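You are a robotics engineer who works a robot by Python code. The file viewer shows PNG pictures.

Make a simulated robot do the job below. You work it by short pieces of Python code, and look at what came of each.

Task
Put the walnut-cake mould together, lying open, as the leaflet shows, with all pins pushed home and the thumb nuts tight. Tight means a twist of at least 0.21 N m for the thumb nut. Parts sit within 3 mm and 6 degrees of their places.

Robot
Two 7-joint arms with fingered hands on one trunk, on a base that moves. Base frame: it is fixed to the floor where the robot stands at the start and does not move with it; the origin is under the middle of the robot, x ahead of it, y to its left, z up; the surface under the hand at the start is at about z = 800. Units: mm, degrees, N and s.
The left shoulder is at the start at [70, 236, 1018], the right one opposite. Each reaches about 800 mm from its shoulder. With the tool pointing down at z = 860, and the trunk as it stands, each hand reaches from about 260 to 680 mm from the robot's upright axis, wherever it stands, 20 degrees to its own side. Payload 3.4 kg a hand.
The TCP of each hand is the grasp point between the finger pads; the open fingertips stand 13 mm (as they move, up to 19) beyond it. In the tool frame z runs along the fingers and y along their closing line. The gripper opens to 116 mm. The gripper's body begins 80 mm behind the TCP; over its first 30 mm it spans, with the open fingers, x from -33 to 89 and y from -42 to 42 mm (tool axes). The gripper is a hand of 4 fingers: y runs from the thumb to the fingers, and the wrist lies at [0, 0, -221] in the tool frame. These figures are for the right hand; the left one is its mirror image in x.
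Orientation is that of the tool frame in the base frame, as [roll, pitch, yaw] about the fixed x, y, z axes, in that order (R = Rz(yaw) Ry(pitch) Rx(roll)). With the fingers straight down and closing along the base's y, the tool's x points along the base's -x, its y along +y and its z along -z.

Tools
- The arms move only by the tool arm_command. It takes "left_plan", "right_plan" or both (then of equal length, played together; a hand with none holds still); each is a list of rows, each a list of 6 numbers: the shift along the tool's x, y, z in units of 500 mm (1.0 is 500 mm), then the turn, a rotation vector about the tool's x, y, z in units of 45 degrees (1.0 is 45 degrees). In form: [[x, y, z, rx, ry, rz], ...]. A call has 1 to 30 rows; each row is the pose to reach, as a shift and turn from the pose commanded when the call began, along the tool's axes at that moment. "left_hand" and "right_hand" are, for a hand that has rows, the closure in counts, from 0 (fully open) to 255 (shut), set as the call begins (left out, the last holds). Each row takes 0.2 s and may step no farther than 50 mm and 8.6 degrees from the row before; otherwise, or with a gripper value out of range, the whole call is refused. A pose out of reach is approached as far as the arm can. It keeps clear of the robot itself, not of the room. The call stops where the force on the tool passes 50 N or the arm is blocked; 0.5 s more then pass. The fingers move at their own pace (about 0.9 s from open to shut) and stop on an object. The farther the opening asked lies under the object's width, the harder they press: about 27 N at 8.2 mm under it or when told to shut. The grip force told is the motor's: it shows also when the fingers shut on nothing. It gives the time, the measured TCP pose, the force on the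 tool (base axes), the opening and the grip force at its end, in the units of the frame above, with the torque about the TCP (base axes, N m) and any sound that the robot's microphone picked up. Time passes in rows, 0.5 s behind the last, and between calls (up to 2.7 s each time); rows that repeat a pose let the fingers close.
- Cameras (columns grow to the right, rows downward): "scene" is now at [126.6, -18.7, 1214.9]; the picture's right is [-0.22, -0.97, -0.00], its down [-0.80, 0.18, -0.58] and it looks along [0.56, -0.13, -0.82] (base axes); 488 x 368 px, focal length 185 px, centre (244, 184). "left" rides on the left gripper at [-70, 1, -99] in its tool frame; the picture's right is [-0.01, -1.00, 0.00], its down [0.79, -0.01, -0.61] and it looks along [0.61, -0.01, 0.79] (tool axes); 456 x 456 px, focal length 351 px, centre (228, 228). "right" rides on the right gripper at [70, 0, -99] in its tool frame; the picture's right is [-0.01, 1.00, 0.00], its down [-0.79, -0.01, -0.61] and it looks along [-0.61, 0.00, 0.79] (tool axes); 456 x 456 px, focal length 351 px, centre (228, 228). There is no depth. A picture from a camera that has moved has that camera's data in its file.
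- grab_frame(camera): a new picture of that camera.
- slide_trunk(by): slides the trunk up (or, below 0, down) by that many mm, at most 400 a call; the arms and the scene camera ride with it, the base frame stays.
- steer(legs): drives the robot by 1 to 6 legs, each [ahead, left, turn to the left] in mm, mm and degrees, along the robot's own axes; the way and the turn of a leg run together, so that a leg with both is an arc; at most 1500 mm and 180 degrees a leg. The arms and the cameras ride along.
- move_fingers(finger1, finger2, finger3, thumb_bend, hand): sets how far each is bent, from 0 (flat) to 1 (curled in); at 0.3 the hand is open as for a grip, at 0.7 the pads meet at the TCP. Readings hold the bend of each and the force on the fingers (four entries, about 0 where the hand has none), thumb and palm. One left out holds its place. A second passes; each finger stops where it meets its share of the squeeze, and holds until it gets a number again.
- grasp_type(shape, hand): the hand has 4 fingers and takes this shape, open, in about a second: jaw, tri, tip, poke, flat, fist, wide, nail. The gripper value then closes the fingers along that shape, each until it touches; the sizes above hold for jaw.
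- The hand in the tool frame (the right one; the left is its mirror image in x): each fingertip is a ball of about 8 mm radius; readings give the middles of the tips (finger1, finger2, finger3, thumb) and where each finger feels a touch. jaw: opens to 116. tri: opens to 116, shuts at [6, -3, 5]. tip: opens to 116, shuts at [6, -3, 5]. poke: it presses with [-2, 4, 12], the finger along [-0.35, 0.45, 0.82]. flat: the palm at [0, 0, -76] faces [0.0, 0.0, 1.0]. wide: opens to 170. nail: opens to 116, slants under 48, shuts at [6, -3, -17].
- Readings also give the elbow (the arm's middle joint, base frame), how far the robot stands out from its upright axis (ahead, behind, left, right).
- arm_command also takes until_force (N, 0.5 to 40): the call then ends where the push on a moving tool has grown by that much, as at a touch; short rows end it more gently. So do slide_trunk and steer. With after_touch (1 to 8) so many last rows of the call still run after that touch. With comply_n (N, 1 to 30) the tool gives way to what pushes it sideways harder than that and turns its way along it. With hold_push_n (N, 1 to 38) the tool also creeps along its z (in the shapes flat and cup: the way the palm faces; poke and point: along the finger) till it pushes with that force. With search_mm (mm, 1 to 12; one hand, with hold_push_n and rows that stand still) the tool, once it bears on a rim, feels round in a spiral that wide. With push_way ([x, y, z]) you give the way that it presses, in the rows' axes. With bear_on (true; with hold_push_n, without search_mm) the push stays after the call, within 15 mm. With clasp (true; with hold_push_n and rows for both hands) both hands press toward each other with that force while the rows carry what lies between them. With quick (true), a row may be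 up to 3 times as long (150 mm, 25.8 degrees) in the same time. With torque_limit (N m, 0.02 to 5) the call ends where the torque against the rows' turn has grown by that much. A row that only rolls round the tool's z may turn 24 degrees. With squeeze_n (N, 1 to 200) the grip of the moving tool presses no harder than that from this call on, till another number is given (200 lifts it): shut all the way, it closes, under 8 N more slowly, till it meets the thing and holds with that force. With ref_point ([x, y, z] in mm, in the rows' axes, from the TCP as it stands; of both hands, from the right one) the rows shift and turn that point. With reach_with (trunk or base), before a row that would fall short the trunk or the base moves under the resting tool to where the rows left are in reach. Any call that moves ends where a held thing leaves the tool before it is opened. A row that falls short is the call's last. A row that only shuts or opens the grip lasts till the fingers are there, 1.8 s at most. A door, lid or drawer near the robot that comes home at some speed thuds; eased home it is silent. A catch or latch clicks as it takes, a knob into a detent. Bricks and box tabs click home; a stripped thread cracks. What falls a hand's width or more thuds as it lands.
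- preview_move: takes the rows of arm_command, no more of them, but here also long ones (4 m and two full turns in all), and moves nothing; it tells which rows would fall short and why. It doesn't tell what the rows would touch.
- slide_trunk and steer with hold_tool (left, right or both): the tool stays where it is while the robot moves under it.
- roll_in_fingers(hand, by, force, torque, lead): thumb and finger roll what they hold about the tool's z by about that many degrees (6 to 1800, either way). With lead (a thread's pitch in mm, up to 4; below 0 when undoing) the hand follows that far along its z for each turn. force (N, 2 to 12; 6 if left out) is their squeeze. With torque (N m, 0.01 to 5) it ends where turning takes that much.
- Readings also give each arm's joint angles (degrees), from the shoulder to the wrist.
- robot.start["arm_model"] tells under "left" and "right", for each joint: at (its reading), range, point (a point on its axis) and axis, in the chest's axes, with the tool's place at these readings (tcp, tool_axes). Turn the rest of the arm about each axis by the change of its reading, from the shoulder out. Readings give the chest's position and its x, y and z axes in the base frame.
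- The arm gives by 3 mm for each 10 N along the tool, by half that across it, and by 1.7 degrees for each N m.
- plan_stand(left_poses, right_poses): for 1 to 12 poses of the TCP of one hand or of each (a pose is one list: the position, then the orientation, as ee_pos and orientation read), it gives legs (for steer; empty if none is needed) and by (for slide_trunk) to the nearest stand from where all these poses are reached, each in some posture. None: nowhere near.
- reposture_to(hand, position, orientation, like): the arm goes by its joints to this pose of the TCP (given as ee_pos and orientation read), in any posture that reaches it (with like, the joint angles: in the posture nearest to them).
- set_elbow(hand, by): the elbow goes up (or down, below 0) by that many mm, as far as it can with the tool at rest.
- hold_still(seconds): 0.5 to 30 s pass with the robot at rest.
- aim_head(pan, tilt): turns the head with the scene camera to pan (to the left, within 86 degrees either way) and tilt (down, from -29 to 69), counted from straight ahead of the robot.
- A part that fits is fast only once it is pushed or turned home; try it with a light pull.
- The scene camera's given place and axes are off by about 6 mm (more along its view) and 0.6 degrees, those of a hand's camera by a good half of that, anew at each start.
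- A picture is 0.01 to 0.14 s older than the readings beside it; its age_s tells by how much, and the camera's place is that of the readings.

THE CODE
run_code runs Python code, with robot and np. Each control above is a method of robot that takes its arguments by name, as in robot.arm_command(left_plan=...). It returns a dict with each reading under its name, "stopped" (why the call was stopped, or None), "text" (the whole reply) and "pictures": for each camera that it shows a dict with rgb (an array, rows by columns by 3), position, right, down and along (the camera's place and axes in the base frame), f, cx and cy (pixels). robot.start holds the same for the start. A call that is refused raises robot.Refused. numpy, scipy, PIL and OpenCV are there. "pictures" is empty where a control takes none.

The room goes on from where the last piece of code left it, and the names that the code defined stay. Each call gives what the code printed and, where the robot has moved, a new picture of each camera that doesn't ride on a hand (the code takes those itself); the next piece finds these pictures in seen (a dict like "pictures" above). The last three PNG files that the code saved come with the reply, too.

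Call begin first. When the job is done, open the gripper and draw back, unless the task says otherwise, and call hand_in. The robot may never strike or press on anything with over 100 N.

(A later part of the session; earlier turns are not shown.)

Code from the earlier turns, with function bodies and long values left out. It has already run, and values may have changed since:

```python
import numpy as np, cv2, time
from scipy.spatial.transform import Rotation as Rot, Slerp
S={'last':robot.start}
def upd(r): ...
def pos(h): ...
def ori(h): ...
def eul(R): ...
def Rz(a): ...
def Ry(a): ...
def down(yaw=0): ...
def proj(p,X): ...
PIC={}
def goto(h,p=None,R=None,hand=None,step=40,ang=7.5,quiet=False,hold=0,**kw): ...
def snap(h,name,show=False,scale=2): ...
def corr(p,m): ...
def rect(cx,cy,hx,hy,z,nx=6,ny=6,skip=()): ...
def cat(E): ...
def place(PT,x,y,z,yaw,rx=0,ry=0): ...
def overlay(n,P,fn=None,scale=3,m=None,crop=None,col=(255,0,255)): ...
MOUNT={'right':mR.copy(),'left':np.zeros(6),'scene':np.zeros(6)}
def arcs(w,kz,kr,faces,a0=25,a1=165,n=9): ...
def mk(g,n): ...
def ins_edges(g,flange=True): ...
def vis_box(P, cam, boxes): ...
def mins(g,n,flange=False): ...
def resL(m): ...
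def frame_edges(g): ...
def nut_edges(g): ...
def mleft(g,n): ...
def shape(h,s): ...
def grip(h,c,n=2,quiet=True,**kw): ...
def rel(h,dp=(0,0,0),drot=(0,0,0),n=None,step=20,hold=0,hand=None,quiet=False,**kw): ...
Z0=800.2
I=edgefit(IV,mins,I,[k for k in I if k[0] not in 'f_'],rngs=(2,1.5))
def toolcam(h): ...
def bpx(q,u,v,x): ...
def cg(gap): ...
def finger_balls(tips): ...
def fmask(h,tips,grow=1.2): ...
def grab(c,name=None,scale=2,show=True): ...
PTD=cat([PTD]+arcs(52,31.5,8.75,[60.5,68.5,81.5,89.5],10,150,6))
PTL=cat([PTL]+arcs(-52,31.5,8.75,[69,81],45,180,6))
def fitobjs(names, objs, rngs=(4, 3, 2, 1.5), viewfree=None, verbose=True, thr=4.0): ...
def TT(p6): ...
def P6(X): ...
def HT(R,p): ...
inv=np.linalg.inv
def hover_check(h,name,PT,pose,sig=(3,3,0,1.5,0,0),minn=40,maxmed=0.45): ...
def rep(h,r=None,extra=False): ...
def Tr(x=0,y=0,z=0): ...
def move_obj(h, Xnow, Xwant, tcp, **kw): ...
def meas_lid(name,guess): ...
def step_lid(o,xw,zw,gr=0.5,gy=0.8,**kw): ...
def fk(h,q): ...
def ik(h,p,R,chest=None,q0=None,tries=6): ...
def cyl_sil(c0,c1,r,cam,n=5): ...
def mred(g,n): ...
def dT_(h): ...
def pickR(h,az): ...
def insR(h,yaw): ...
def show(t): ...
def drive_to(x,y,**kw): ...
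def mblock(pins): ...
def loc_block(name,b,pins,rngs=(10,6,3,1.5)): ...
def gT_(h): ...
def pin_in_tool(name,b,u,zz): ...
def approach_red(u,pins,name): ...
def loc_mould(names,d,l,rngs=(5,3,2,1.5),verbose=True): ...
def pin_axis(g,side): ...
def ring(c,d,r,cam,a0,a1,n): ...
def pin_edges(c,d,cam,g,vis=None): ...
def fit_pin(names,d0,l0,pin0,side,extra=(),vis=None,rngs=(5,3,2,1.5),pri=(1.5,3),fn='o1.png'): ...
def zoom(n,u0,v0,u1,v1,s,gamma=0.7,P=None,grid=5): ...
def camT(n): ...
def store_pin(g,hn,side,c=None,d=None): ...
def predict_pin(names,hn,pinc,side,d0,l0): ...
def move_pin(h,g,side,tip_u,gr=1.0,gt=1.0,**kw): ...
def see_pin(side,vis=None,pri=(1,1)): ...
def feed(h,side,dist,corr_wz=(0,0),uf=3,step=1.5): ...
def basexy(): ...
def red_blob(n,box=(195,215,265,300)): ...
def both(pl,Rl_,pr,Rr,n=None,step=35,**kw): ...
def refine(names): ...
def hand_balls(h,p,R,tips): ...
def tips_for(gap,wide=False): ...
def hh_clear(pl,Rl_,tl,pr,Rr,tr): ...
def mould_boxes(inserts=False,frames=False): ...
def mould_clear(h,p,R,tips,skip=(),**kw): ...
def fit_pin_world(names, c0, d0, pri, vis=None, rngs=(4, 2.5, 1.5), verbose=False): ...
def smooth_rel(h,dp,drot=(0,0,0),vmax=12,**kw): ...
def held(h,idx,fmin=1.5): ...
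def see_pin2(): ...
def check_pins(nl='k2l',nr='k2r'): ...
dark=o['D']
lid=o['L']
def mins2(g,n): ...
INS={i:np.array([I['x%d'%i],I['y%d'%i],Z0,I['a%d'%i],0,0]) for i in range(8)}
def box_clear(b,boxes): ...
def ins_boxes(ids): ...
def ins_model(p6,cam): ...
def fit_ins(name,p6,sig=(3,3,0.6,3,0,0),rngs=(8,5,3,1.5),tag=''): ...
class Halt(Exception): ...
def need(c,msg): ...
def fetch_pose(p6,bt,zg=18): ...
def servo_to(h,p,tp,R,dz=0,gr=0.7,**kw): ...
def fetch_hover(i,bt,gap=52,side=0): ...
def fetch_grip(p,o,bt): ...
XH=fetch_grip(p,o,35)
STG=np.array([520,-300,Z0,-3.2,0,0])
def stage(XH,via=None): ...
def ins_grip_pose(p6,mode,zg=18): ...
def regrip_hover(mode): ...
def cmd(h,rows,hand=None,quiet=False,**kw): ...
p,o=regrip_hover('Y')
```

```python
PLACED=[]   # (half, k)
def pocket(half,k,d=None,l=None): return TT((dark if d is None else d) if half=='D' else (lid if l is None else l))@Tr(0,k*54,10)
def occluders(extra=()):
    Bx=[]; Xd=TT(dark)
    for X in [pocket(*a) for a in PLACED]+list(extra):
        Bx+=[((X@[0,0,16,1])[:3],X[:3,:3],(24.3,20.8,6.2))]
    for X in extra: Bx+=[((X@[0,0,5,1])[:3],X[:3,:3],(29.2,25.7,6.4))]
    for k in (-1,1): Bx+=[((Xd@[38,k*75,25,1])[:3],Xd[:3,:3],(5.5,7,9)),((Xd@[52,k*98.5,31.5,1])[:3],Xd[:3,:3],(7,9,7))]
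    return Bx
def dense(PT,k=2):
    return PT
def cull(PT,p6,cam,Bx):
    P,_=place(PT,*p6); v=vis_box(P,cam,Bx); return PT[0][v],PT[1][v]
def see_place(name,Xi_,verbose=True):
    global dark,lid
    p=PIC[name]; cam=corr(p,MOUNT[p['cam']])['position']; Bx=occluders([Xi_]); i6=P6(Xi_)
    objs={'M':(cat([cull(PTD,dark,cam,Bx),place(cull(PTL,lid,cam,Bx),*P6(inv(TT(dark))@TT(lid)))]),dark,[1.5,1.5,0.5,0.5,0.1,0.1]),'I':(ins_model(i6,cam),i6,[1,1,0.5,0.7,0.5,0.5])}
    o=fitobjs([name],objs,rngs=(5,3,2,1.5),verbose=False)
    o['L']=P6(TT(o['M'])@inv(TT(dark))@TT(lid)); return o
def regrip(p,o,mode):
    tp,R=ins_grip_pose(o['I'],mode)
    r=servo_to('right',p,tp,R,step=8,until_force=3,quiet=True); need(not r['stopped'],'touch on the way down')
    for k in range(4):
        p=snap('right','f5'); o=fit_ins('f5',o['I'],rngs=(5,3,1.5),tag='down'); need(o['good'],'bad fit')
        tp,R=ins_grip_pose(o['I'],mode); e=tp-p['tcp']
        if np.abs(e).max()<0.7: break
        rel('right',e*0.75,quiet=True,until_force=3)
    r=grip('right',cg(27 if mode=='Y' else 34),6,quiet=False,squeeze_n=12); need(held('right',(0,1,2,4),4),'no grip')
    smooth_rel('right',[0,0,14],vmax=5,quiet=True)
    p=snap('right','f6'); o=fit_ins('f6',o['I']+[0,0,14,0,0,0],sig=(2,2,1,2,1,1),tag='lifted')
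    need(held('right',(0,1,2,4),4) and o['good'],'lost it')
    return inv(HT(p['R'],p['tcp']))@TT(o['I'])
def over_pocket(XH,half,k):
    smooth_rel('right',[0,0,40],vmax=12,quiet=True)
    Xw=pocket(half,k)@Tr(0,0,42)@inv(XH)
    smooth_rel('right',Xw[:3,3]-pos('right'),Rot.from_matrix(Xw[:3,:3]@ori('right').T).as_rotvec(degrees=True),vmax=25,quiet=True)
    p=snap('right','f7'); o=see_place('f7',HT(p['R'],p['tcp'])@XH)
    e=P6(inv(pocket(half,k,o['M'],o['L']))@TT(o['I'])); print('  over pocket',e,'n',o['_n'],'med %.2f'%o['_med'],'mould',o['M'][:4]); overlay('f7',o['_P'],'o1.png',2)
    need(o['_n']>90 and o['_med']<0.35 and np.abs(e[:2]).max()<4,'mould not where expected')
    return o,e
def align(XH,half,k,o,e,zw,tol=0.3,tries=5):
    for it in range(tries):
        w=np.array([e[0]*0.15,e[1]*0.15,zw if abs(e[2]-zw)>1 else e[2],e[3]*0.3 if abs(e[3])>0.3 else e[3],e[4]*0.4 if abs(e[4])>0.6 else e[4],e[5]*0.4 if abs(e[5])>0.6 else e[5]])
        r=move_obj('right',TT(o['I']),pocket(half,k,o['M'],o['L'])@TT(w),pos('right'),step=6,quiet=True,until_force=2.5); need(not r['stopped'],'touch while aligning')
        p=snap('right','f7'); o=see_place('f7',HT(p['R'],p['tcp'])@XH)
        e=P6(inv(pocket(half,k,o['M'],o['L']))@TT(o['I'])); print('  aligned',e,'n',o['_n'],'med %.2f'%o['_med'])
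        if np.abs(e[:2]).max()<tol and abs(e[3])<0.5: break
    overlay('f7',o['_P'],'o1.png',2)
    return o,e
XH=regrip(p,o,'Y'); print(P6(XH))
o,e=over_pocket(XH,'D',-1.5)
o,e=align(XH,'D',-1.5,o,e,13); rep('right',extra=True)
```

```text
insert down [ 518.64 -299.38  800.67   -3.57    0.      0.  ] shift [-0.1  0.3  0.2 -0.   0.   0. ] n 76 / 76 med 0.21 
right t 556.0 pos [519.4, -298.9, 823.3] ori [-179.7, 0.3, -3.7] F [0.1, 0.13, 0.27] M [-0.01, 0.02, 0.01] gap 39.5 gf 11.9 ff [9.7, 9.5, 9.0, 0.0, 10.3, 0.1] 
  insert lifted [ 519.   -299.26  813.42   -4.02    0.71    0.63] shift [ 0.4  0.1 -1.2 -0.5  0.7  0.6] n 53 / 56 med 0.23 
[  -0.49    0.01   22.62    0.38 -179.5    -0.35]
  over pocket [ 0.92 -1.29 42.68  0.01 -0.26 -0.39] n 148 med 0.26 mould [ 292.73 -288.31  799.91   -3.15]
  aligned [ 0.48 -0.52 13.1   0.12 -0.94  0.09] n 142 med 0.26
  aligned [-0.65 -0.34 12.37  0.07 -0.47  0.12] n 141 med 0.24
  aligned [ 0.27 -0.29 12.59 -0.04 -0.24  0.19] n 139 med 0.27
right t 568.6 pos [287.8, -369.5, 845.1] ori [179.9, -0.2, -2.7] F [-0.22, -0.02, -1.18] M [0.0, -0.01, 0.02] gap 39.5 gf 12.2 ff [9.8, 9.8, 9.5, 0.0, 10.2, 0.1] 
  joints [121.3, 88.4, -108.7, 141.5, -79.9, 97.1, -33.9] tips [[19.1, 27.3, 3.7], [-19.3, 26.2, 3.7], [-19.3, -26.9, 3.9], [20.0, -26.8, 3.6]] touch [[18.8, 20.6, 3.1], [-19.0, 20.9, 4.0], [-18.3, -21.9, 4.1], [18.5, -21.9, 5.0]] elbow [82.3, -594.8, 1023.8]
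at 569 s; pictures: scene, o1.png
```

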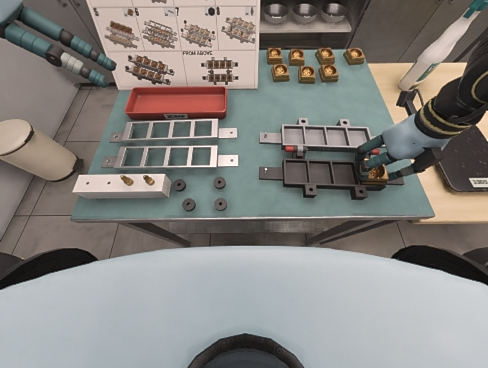

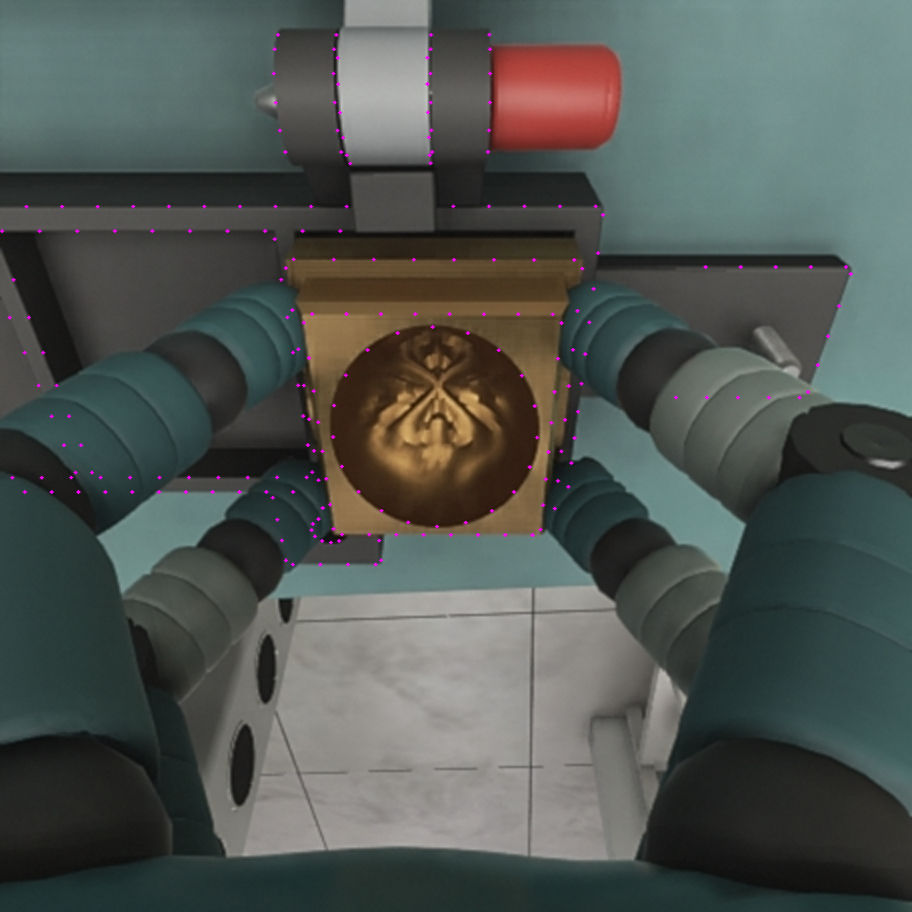

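```python
def lower_in(XH,half,k,o,e):
    Rm=Rz(dark[3])
    for it in range(4):
        r=rel('right',Rm@[-0.6*e[0],-0.6*e[1],0]+[0,0,-(e[2]+1.5)],n=max(4,int(e[2]+1.5)),until_force=3,quiet=True)
        p=snap('right','f7'); o=see_place('f7',HT(p['R'],p['tcp'])@XH)
        e=P6(inv(pocket(half,k,o['M'],o['L']))@TT(o['I'])); print('  lowered',e,'stopped' if r['stopped'] else '','F',S['last']['right_mean force'])
        if e[2]<3.5: break
        if e[2]>7:
            rel('right',[0,0,2.5],quiet=True); e[2]+=2.5
            p=snap('right','f7'); o=see_place('f7',HT(p['R'],p['tcp'])@XH); e=P6(inv(pocket(half,k,o['M'],o['L']))@TT(o['I']))
            o,e=align(XH,half,k,o,e,12.5,tol=0.25)
    overlay('f7',o['_P'],'o1.png',2); need(e[2]<3.5,'not in the pocket')
    return o,e
def release_ins(half,k,mode):
    global dark,lid
    grip('right',cg(47 if mode=='Y' else 53),4)
    rel('right',[0,0,40],step=10,quiet=True); grip('right',cg(80),3)
    p=snap('right','f8'); o=see_place('f8',pocket(half,k))
    e=P6(inv(pocket(half,k,o['M'],o['L']))@TT(o['I'])); print('  SEATED',half,k,e,'n',o['_n'],'med %.2f'%o['_med'],'mould',o['M'][:4]); overlay('f8',o['_P'],'o2.png',2)
    need(abs(e[2])<1.2 and np.abs(e[4:]).max()<1.5 and o['_med']<0.35,'not seated')
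    PLACED.append((half,k))
o,e=lower_in(XH,'D',-1.5,o,e); rep('right',extra=True)
release_ins('D',-1.5,'Y')
```

```text
lowered [ 0.07  0.41  5.3   0.2  -0.45  0.56] stopped F [-0.53, -0.32, -1.45]
  lowered [ 0.    0.33  2.2   0.12 -0.42  0.3 ] stopped F [0.19, 0.05, -1.08]
right t 573.8 pos [288.1, -369.4, 836.1] ori [179.8, -0.3, -2.7] F [0.19, 0.05, -1.08] M [0.0, 0.01, 0.0] gap 39.5 gf 12.7 ff [9.9, 9.8, 9.8, 0.0, 10.0, 0.0] 
  joints [119.5, 88.7, -109.3, 142.0, -81.8, 95.7, -33.8] tips [[19.1, 27.3, 3.7], [-19.4, 26.5, 4.4], [-19.3, -26.9, 3.9], [20.0, -26.8, 3.6]] touch [[19.1, 20.7, 3.9], [-19.3, 20.3, 3.9], [-19.7, -21.4, 4.4], [19.2, -22.1, 4.1]] elbow [82.5, -593.5, 1025.7]
  SEATED D -1.5 [ 0.27  0.42 -0.14  0.07 -0.07  0.52] n 218 med 0.16 mould [ 291.98 -288.67  800.26   -3.19]
at 578 s; pictures: scene, o1.png, o2.png
```

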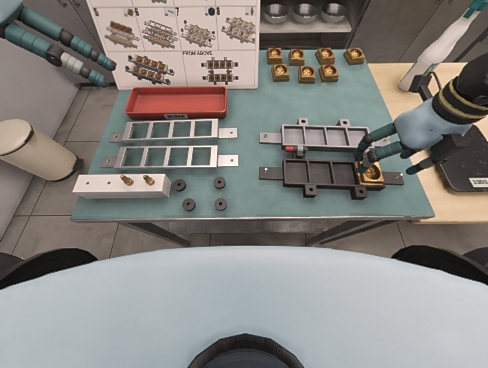

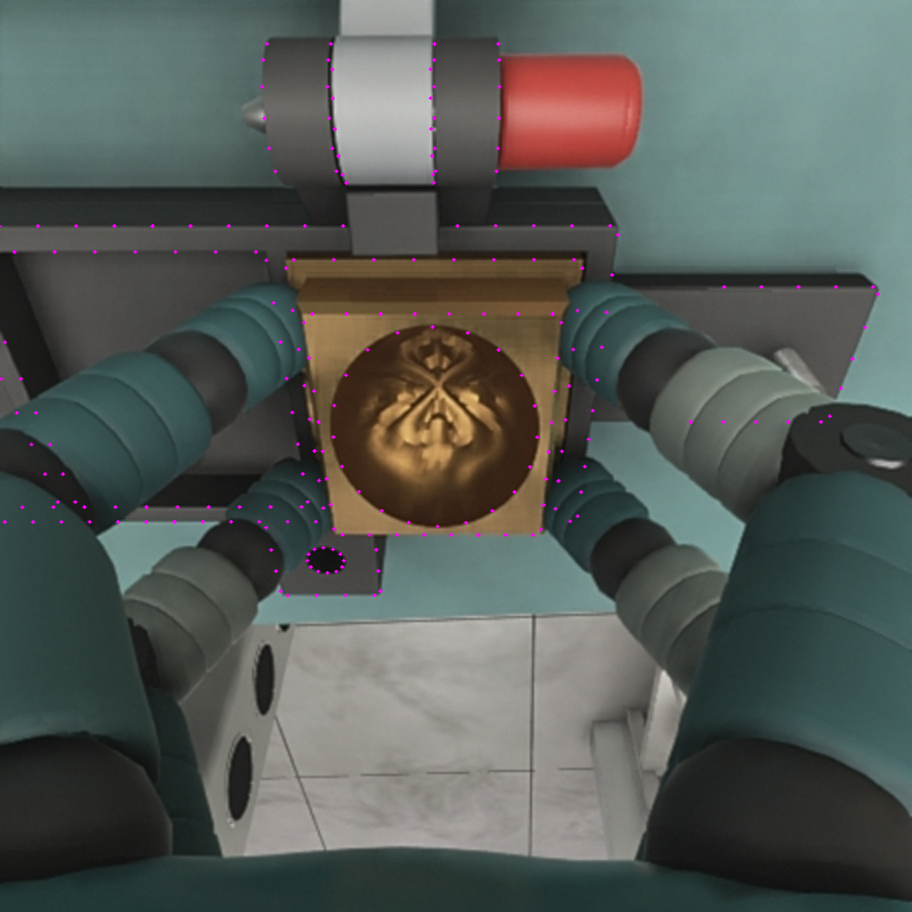

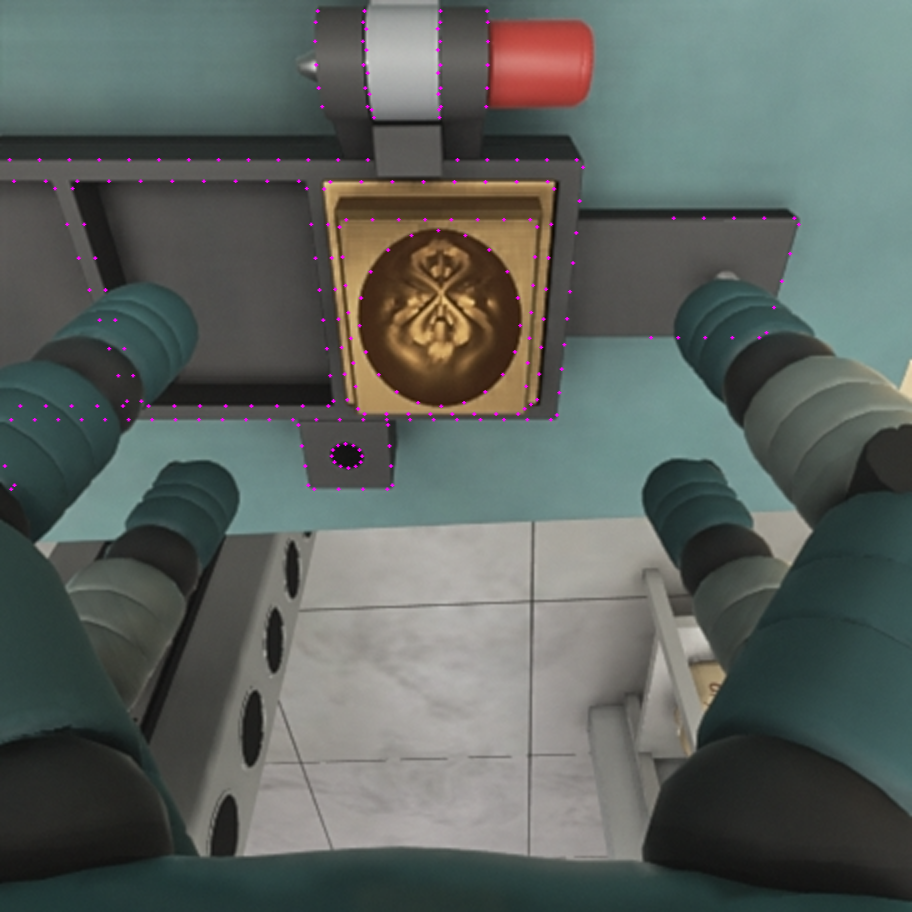

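```python
def do_insert(i,bt,half,k,mode,gap=52,side=0):
    print('== insert',i,'->',half,k)
    rel('right',[0,0,35],quiet=True)
    goto('right',[540,-330,935],Ry(-bt)@down(180),quiet=True,hand=cg(gap))
    p,o=fetch_hover(i,bt,gap,side); XH=fetch_grip(p,o,bt)
    stage(XH,via=[0,-45,3] if side else None)
    p,o=regrip_hover(mode); XH=regrip(p,o,mode)
    o,e=over_pocket(XH,half,k); o,e=align(XH,half,k,o,e,13)
    o,e=lower_in(XH,half,k,o,e); release_ins(half,k,mode)
rel('right',[30,0,40],quiet=True)
drive_to(-58,-88)
do_insert(2,35,'D',1.5,'Y',gap=50)
```

```text
base [-55.1, -90.4, 0.2] stands [478.0, 263.0, 548.0, 565.0] None
== insert 2 -> D 1.5
  insert hover [ 648.65 -353.82  799.73    2.      0.      0.  ] shift [-0.2  0.6 -0.5 -0.1  0.   0. ] n 84 / 84 med 0.20 
  insert down [ 649.42 -353.73  800.58    2.05    0.      0.  ] shift [0.8 0.1 0.8 0.  0.  0. ] n 76 / 76 med 0.30 
  insert down [ 649.4  -354.36  800.03    2.04    0.      0.  ] shift [-0.  -0.6 -0.5 -0.   0.   0. ] n 76 / 76 med 0.19 
right t 593.4 pos [660.5, -352.0, 834.4] ori [-180.0, -35.1, 1.8] F [-0.48, -0.41, 0.9] M [-0.01, 0.02, 0.01] gap 27.7 gf 0.0 ff [0.1, 11.6, 10.3, 0.0, 0.0, 0.0] 
right t 596.5 pos [661.5, -352.4, 848.2] ori [-179.9, -35.1, 1.8] F [-0.21, -0.17, -1.2] M [0.0, 0.02, 0.0] gap 28.3 gf 0.0 ff [0.0, 23.9, 23.9, 0.0, 0.1, 0.0] 
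  insert lifted [ 650.05 -353.38  814.58    2.06   -0.22    0.24] shift [ 0.6  1.   0.5  0.  -0.2  0.2] n 58 / 58 med 0.34 
  insert staged [ 518.6  -299.19  800.1    -2.8     0.      0.  ] shift [-1.4  0.8 -0.1  0.4  0.   0. ] n 77 / 77 med 0.19 
  insert down [ 519.44 -299.78  800.05   -2.89    0.      0.  ] shift [ 0.8 -0.6 -0.  -0.1  0.   0. ] n 76 / 76 med 0.31 
right t 614.6 pos [518.5, -300.6, 822.9] ori [179.8, 0.2, -2.8] F [0.09, 0.13, 0.01] M [0.0, 0.0, 0.02] gap 39.8 gf 12.1 ff [9.8, 9.8, 9.8, 0.0, 9.9, 0.1] 
  insert lifted [ 519.95 -300.97  814.57   -2.98    0.37    0.55] shift [ 0.5 -1.2  0.5 -0.1  0.4  0.6] n 53 / 56 med 0.28 
  over pocket [ 2.04  1.95 41.54 -0.16  0.58 -0.25] n 147 med 0.27 mould [ 292.16 -289.    800.72   -3.15]
  aligned [-0.98 -1.05 13.24  0.34 -0.4  -0.12] n 149 med 0.26
  aligned [ 0.09 -0.3  13.42  0.11 -0.05  0.1 ] n 145 med 0.26
  lowered [-0.29  0.34  3.07  0.2  -0.39  0.81] stopped F [0.23, -1.09, -1.19]
  SEATED D 1.5 [-0.12  0.19 -0.12  0.15 -0.02  0.58] n 213 med 0.19 mould [ 292.69 -288.43  800.06   -3.17]
at 634 s; pictures: scene, o1.png, o2.png
```

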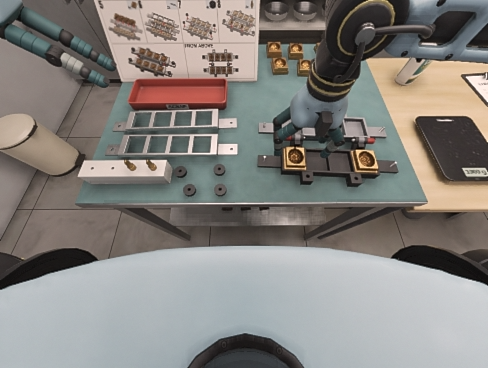

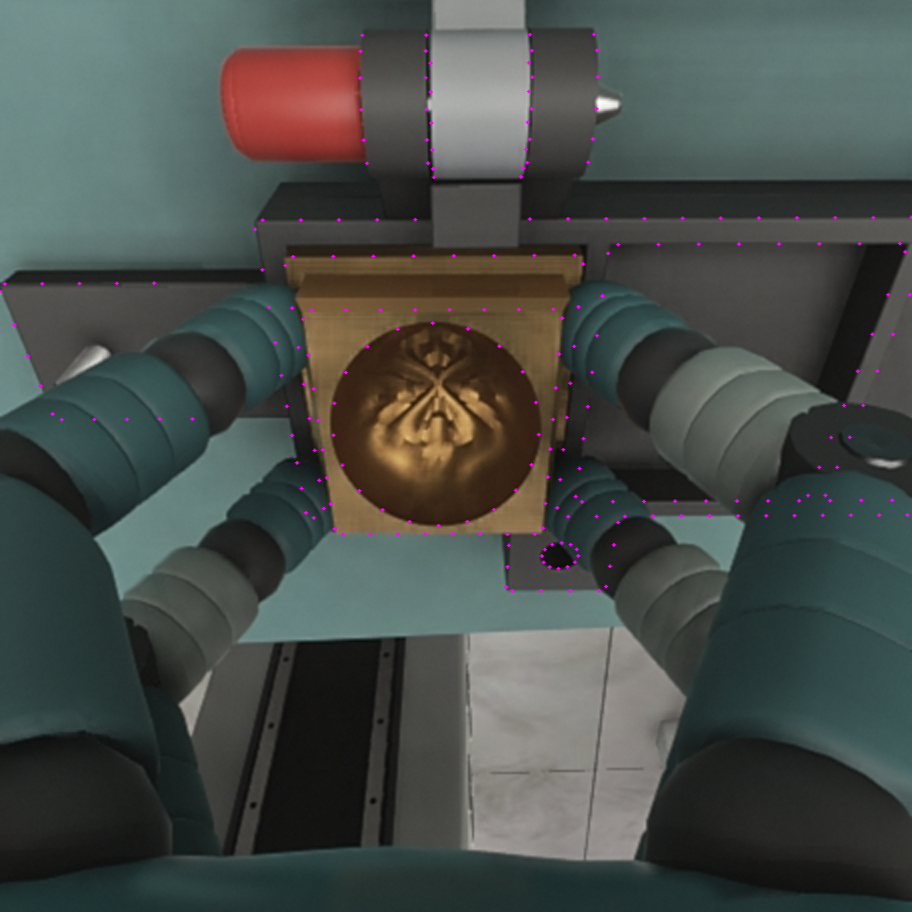

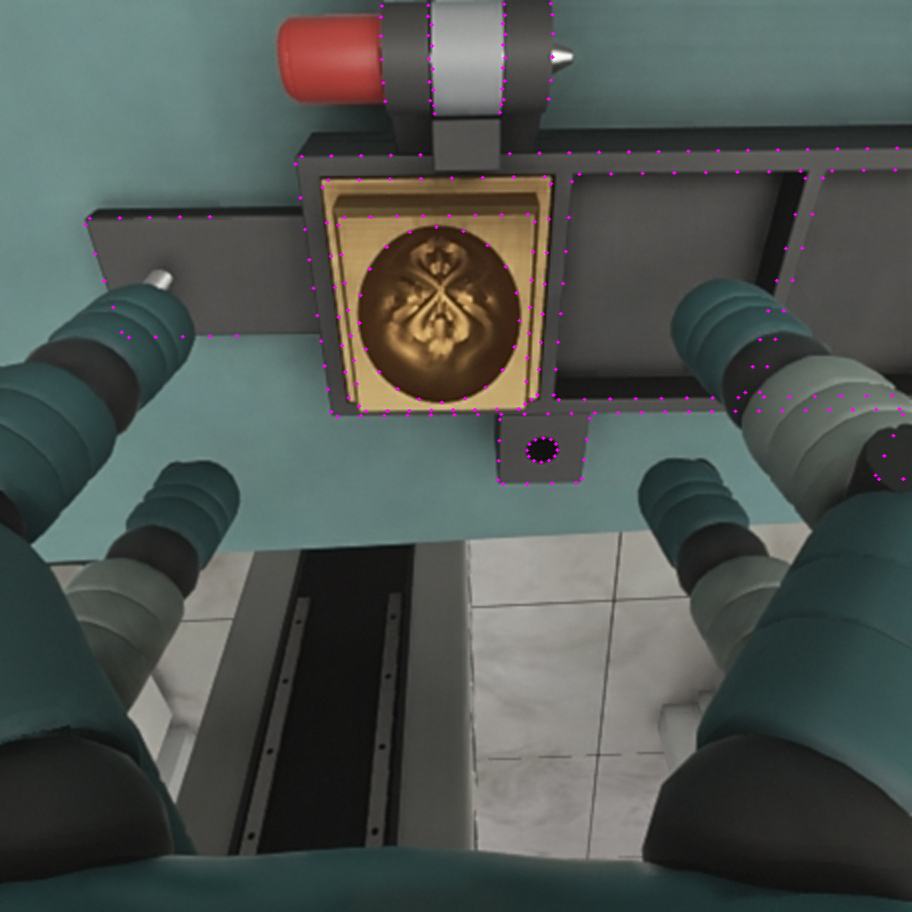

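```python
do_insert(1,35,'D',-0.5,'X',gap=51)
```

```text
== insert 1 -> D -0.5
  insert hover [ 643.6  -285.81  800.42   -4.97    0.      0.  ] shift [ 0.5 -0.6  0.2 -0.   0.   0. ] n 84 / 84 med 0.18 
  insert down [ 642.87 -284.85  800.41   -5.12    0.      0.  ] shift [-0.7  1.  -0.  -0.2  0.   0. ] n 77 / 77 med 0.26 
  insert down [ 643.13 -285.3   800.41   -5.02    0.      0.  ] shift [ 0.3 -0.5  0.   0.1  0.   0. ] n 77 / 77 med 0.24 
right t 646.3 pos [656.2, -285.6, 833.3] ori [179.7, -35.0, -5.1] F [-0.48, 0.14, 0.75] M [0.04, 0.05, 0.03] gap 28.6 gf 0.0 ff [0.0, 11.0, 11.2, 0.0, 0.0, 0.1] 
right t 648.5 pos [655.1, -285.1, 845.6] ori [179.7, -35.0, -5.1] F [0.06, -0.07, -1.34] M [0.01, 0.03, 0.0] gap 29.2 gf 0.2 ff [0.1, 22.0, 22.0, 0.0, 0.1, 0.1] 
  insert lifted [ 643.25 -284.77  811.89   -5.1     0.12   -0.06] shift [ 0.1  0.5 -2.5 -0.1  0.1 -0.1] n 58 / 58 med 0.20 
  insert staged [ 518.28 -301.46  800.     -2.99    0.      0.  ] shift [-1.7 -1.5 -0.2  0.2  0.   0. ] n 76 / 76 med 0.19 
  insert down [ 518.79 -301.27  799.85   -2.89    0.      0.  ] shift [ 0.5  0.2 -0.1  0.1  0.   0. ] n 69 / 70 med 0.30 
  insert down [ 518.63 -301.26  799.83   -2.83    0.      0.  ] shift [-0.2  0.  -0.   0.1  0.   0. ] n 69 / 70 med 0.30 
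right t 668.8 pos [518.1, -300.8, 822.7] ori [179.9, 0.0, -93.3] F [-0.05, 0.02, 0.06] M [-0.02, 0.03, 0.0] gap 45.5 gf 12.5 ff [9.9, 9.9, 9.5, 0.0, 10.1, 0.0] 
  insert lifted [ 518.79 -300.73  812.86   -3.44    0.02   -0.59] shift [ 0.2  0.5 -1.  -0.6  0.  -0.6] n 43 / 49 med 0.38 
  over pocket [-0.11 -1.24 41.77  0.05  0.07  0.59] n 292 med 0.25 mould [ 292.81 -287.98  800.45   -3.21]
  aligned [ 0.53  0.2  12.87  0.   -0.41  0.43] n 265 med 0.26
  aligned [ 0.72 -0.16 13.29 -0.26 -0.73 -0.04] n 267 med 0.27
  aligned [-0.56  0.49 13.06 -0.07  0.12  0.35] n 247 med 0.23
  aligned [ 0.61 -0.69 13.66 -0.2  -0.14 -0.01] n 263 med 0.28
  aligned [ 0.49  0.46 13.85 -0.27 -0.1  -0.06] n 259 med 0.28
  lowered [-0.59  0.18  2.89  0.31 -0.17  1.09] stopped F [0.34, -0.53, -1.1]
  SEATED D -0.5 [-0.33  0.41  0.01 -0.01  0.52 -0.03] n 378 med 0.22 mould [ 292.7  -288.14  800.51   -3.16]
at 691 s; pictures: scene, o1.png, o2.png
```

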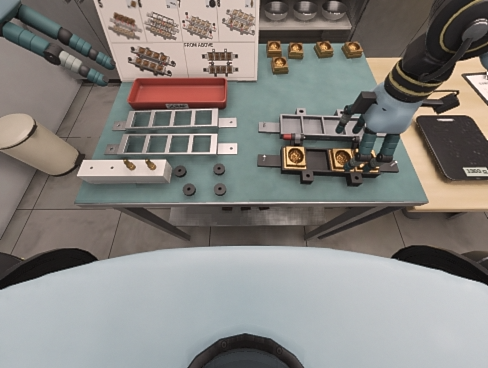

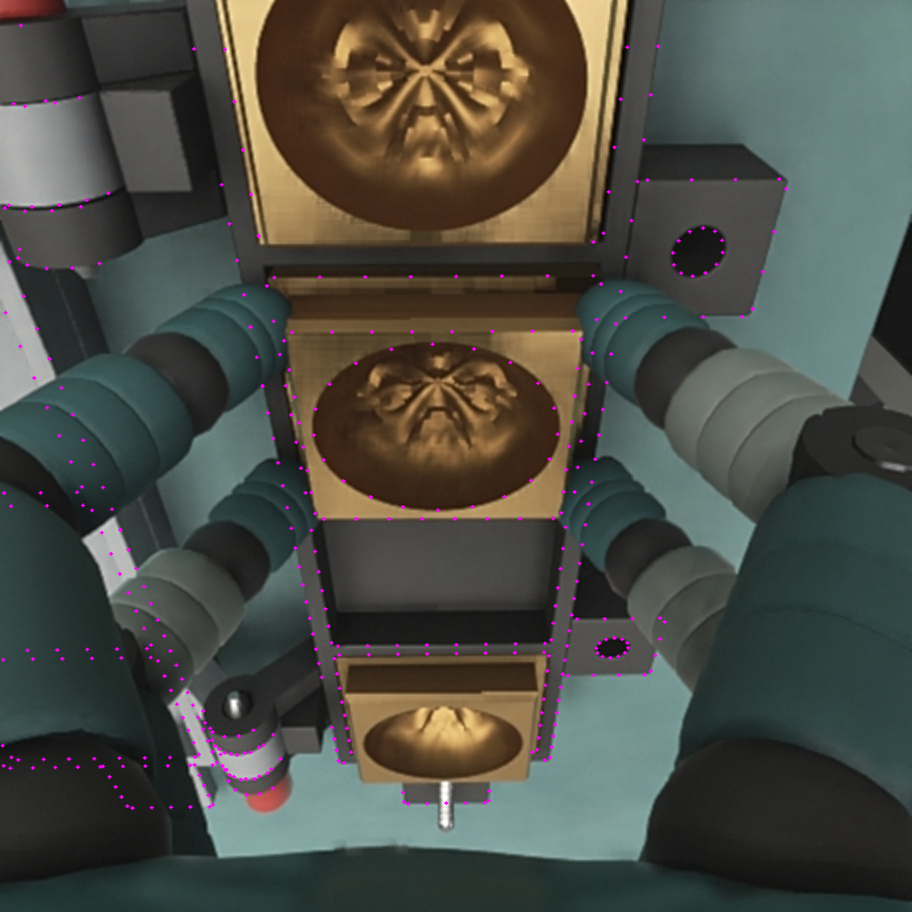

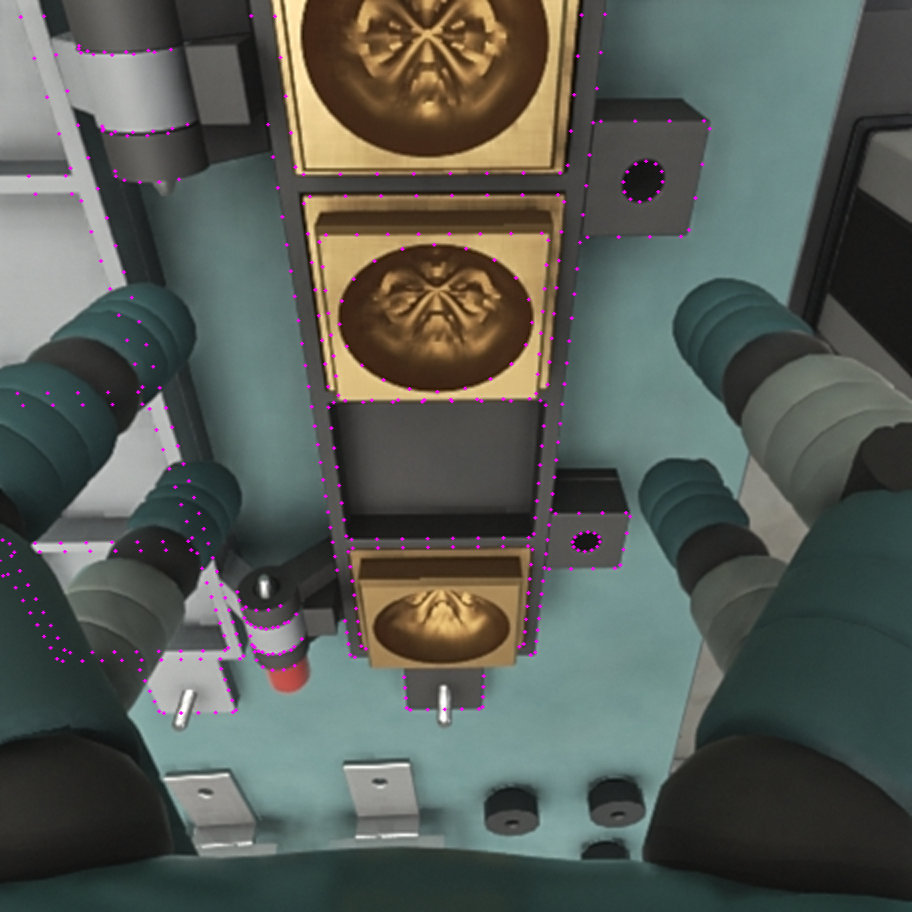

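```python
SHEET=[('sheet',np.array([593+160*0.515,-130.5+215,800+160*0.857]),Ry(31),np.array([8,215,160]))]
for i,bt in ((0,35),(4,42)):
    tp,R=fetch_pose(INS[i],bt)
    for dy,dz,gap in ((0,0,48),(0,14,40),(-2,22,48),(-45,17,40),(-40,60,48),(-45,35,40)):
        print(i,dy,dz,box_clear(hand_balls('right',tp+[0,dy,dz],R,tips_for(gap)),SHEET))
```

```text
0 0 0 {'sheet': 4.5}
0 0 14 {'sheet': 6.3}
0 -2 22 {'sheet': 4.4}
0 -45 17 {}
0 -40 60 {}
0 -45 35 {}
4 0 0 {}
4 0 14 {}
4 -2 22 {}
4 -45 17 {}
4 -40 60 {}
4 -45 35 {}
at 691 s; pictures: none, as the robot has not moved
```

```python
def align(XH,half,k,o,e,zw,tol=0.4,tries=5):
    for it in range(tries):
        kk=0.15 if it==0 else 0.5
        w=np.array([e[0]*kk,e[1]*kk,zw if abs(e[2]-zw)>1 else e[2],e[3]*0.3 if abs(e[3])>0.4 else e[3],e[4]*0.4 if abs(e[4])>0.9 else e[4],e[5]*0.4 if abs(e[5])>0.9 else e[5]])
        r=move_obj('right',TT(o['I']),pocket(half,k,o['M'],o['L'])@TT(w),pos('right'),step=6,quiet=True,until_force=2.5); need(not r['stopped'],'touch while aligning')
        p=snap('right','f7'); o=see_place('f7',HT(p['R'],p['tcp'])@XH)
        e=P6(inv(pocket(half,k,o['M'],o['L']))@TT(o['I'])); print('  aligned',e,'n',o['_n'],'med %.2f'%o['_med'])
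        if np.abs(e[:2]).max()<tol and abs(e[3])<0.5: break
    overlay('f7',o['_P'],'o1.png',2)
    return o,e
do_insert(0,35,'D',0.5,'X',gap=48,side=40)
```

```text
== insert 0 -> D 0.5
  insert hover [ 652.61 -203.61  800.55    4.11    0.      0.  ] shift [-0.   0.3  0.4 -0.2  0.   0. ] n 84 / 84 med 0.17 
  insert down [ 653.   -203.7   800.57    4.31    0.      0.  ] shift [ 0.4 -0.1  0.   0.2  0.   0. ] n 76 / 76 med 0.29 
right t 707.0 pos [666.7, -202.1, 835.0] ori [179.9, -34.6, 4.5] F [-0.48, 0.03, 0.87] M [0.03, 0.06, 0.0] gap 28.6 gf 0.0 ff [0.1, 10.7, 10.9, 0.0, 0.0, 0.1] 
right t 709.2 pos [665.2, -203.0, 847.3] ori [179.8, -34.7, 4.4] F [-0.23, -0.02, -1.37] M [-0.01, -0.01, 0.0] gap 29.4 gf 0.0 ff [0.1, 21.0, 21.1, 0.0, 0.1, 0.0] 
  insert lifted [ 653.07 -204.28  813.83    4.01   -0.19    0.31] shift [ 0.1 -0.6 -0.7 -0.3 -0.2  0.3] n 58 / 57 med 0.22 
  insert staged [ 519.84 -301.33  799.75   -2.64    0.      0.  ] shift [-0.2 -1.3 -0.5  0.6  0.   0. ] n 77 / 77 med 0.21 
  insert down [ 519.21 -300.54  799.93   -2.61    0.      0.  ] shift [-0.6  0.8  0.2  0.   0.   0. ] n 68 / 70 med 0.30 
  insert down [ 520.33 -301.17  799.22   -2.53    0.      0.  ] shift [ 1.1 -0.6 -0.7  0.1  0.   0. ] n 64 / 70 med 0.31 
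right t 732.1 pos [519.7, -302.1, 822.9] ori [-179.9, 0.1, -93.1] F [-0.11, 0.41, 0.19] M [0.03, 0.02, 0.02] gap 45.8 gf 11.5 ff [9.5, 9.4, 9.3, 0.1, 9.5, 0.0] 
  insert lifted [ 519.8  -301.16  814.32   -3.06    0.19   -0.82] shift [-0.5  0.   1.1 -0.5  0.2 -0.8] n 47 / 49 med 0.29 
  over pocket [-1.04 -2.52 42.6  -0.08 -0.14  0.35] n 170 med 0.21 mould [ 293.06 -288.65  800.15   -3.13]
  aligned [ 0.09  0.09 13.35  0.   -0.23  0.27] n 156 med 0.27
  lowered [-0.46  0.07  2.95  0.35  0.01  0.75] stopped F [0.18, 0.08, -1.14]
  SEATED D 0.5 [-0.23 -0.14 -0.11 -0.14  0.58 -0.27] n 250 med 0.22 mould [ 293.19 -287.62  800.57   -3.15]
at 750 s; pictures: scene, o1.png, o2.png
```

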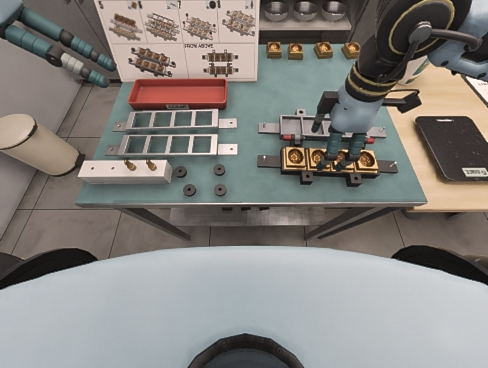

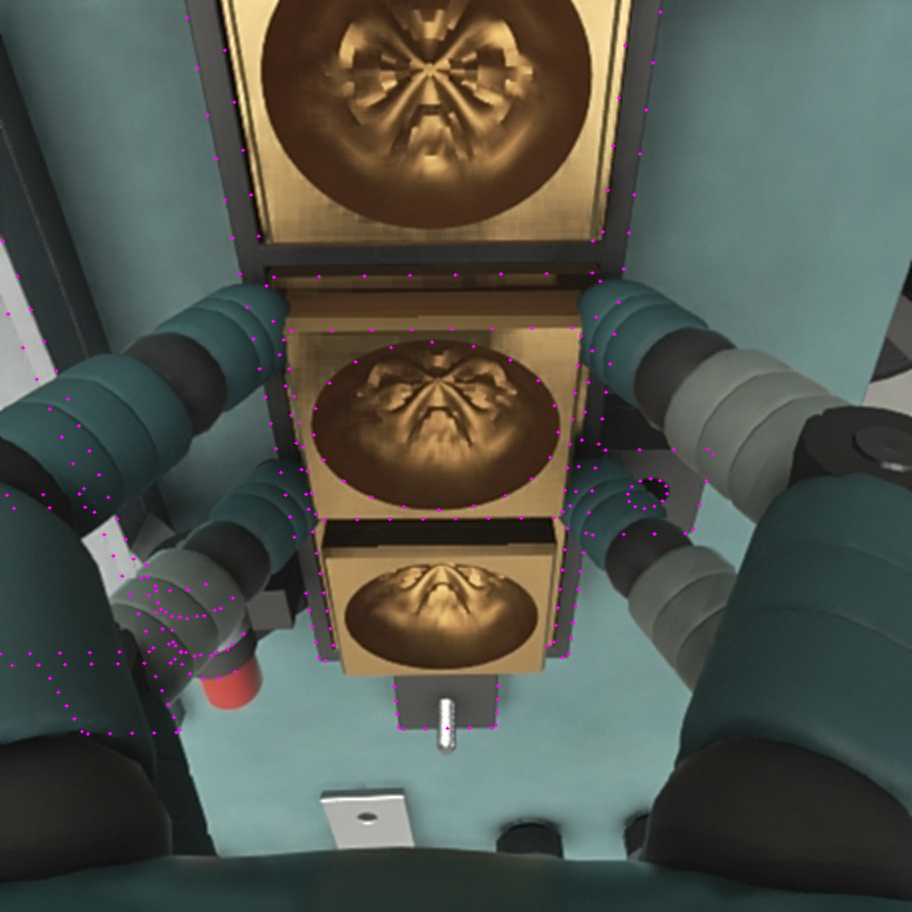

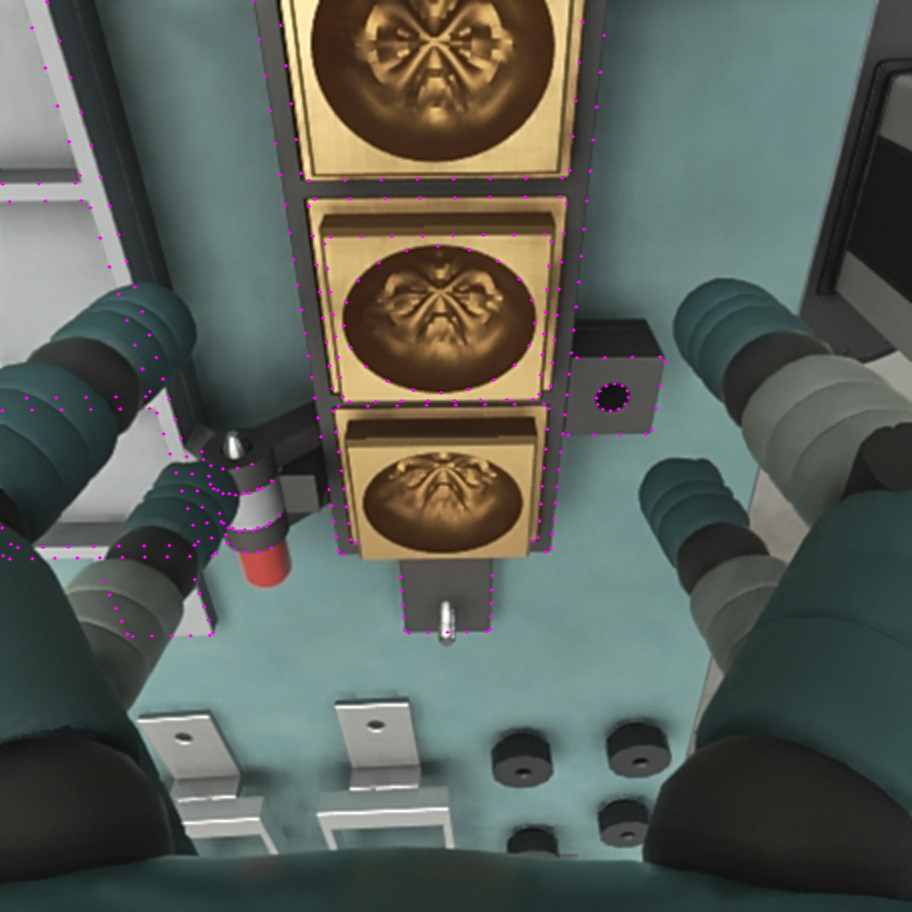

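```python
print(pos('right'),eul(ori('right')), pos('left'), basexy())
```

```text
[ 293.2 -262.2  875.7] [179.4  -0.2 -93.2] [327.3 212.7 996.8] [-55.2 -90.4   0. ]
at 750 s; pictures: none, as the robot has not moved
```

```python
rel('right',[0,0,45],quiet=True)
drive_to(-15,-88)
print(pos('right'),pos('left'))
```

```text
base [-15.1, -87.9, 0.0] stands [479.0, 263.0, 548.0, 512.0] None
[ 334.  -260.9  919.8] [370.7 213.6 996.3]
at 752 s; pictures: scene
```

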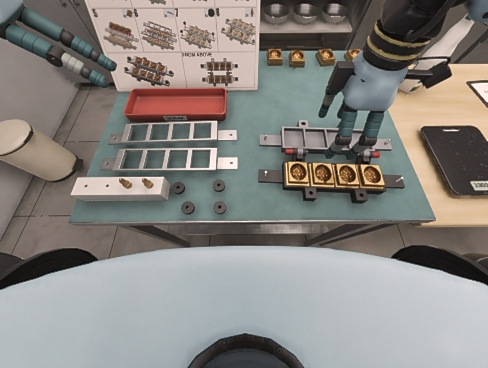

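```python
do_insert(7,42,'L',-1.5,'Y')
```

```text
== insert 7 -> L -1.5
  insert hover [ 732.76 -455.66  800.23    7.81    0.      0.  ] shift [ 0.6 -0.   0.   0.1  0.   0. ] n 84 / 84 med 0.14 
  insert down [ 732.56 -455.57  800.26    7.72    0.      0.  ] shift [-0.2  0.1  0.  -0.1  0.   0. ] n 84 / 84 med 0.16 
  insert down [ 731.74 -455.76  800.37    7.76    0.      0.  ] shift [-0.8 -0.2  0.1  0.   0.   0. ] n 84 / 84 med 0.16 
right t 767.4 pos [742.3, -454.7, 834.9] ori [179.8, -42.5, 8.1] F [0.1, -0.01, -0.56] M [0.01, -0.01, -0.02] gap 30.9 gf 12.1 ff [0.1, 10.1, 10.1, 0.0, 0.0, 0.0] 
right t 769.6 pos [743.2, -453.5, 846.4] ori [179.7, -42.3, 8.1] F [-0.12, 0.24, -1.25] M [0.02, -0.03, -0.01] gap 29.6 gf 12.9 ff [0.1, 12.3, 12.2, 0.0, 0.1, 0.0] 
  insert lifted [ 734.84 -454.14  816.6     7.39    0.38  -11.75] shift [  3.1   1.6   2.2  -0.4   0.4 -11.7] n 46 / 49 med 0.20 
  insert staged [ 518.42 -297.7   799.63   -2.91    0.      0.  ] shift [-1.6  2.3 -0.6  0.3  0.   0. ] n 77 / 77 med 0.22 
  insert down [ 519.05 -298.53  799.74   -3.05    0.      0.  ] shift [ 0.6 -0.8  0.1 -0.1  0.   0. ] n 74 / 76 med 0.19 
  insert down [ 518.2  -298.42  799.9    -3.09    0.      0.  ] shift [-0.8  0.1  0.2 -0.   0.   0. ] n 75 / 76 med 0.22 
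right t 790.1 pos [516.8, -297.2, 822.6] ori [179.7, 0.0, -2.9] F [0.23, -0.27, -0.05] M [-0.02, -0.03, -0.01] gap 39.5 gf 12.2 ff [10.1, 9.9, 10.2, 0.0, 9.8, 0.0] 
  insert lifted [ 518.15 -299.11  814.34   -2.96    0.34    1.13] shift [-0.1 -0.7  0.4  0.1  0.3  1.1] n 51 / 55 med 0.22 
  over pocket [ 0.44  1.66 42.35  0.23  0.13  0.52] n 200 med 0.24 mould [ 292.51 -287.95  800.44   -3.23]
  aligned [ 0.22 -0.33 14.04  0.39 -0.16  0.13] n 209 med 0.29
  lowered [-0.63 -0.32  3.11  0.14  0.24  0.34] stopped F [0.65, 1.4, -1.35]
  SEATED L -1.5 [-0.87 -0.39 -0.05  0.25  0.17  1.06] n 303 med 0.27 mould [ 292.28 -288.88  799.88   -3.24]
at 808 s; pictures: scene, o1.png, o2.png
```

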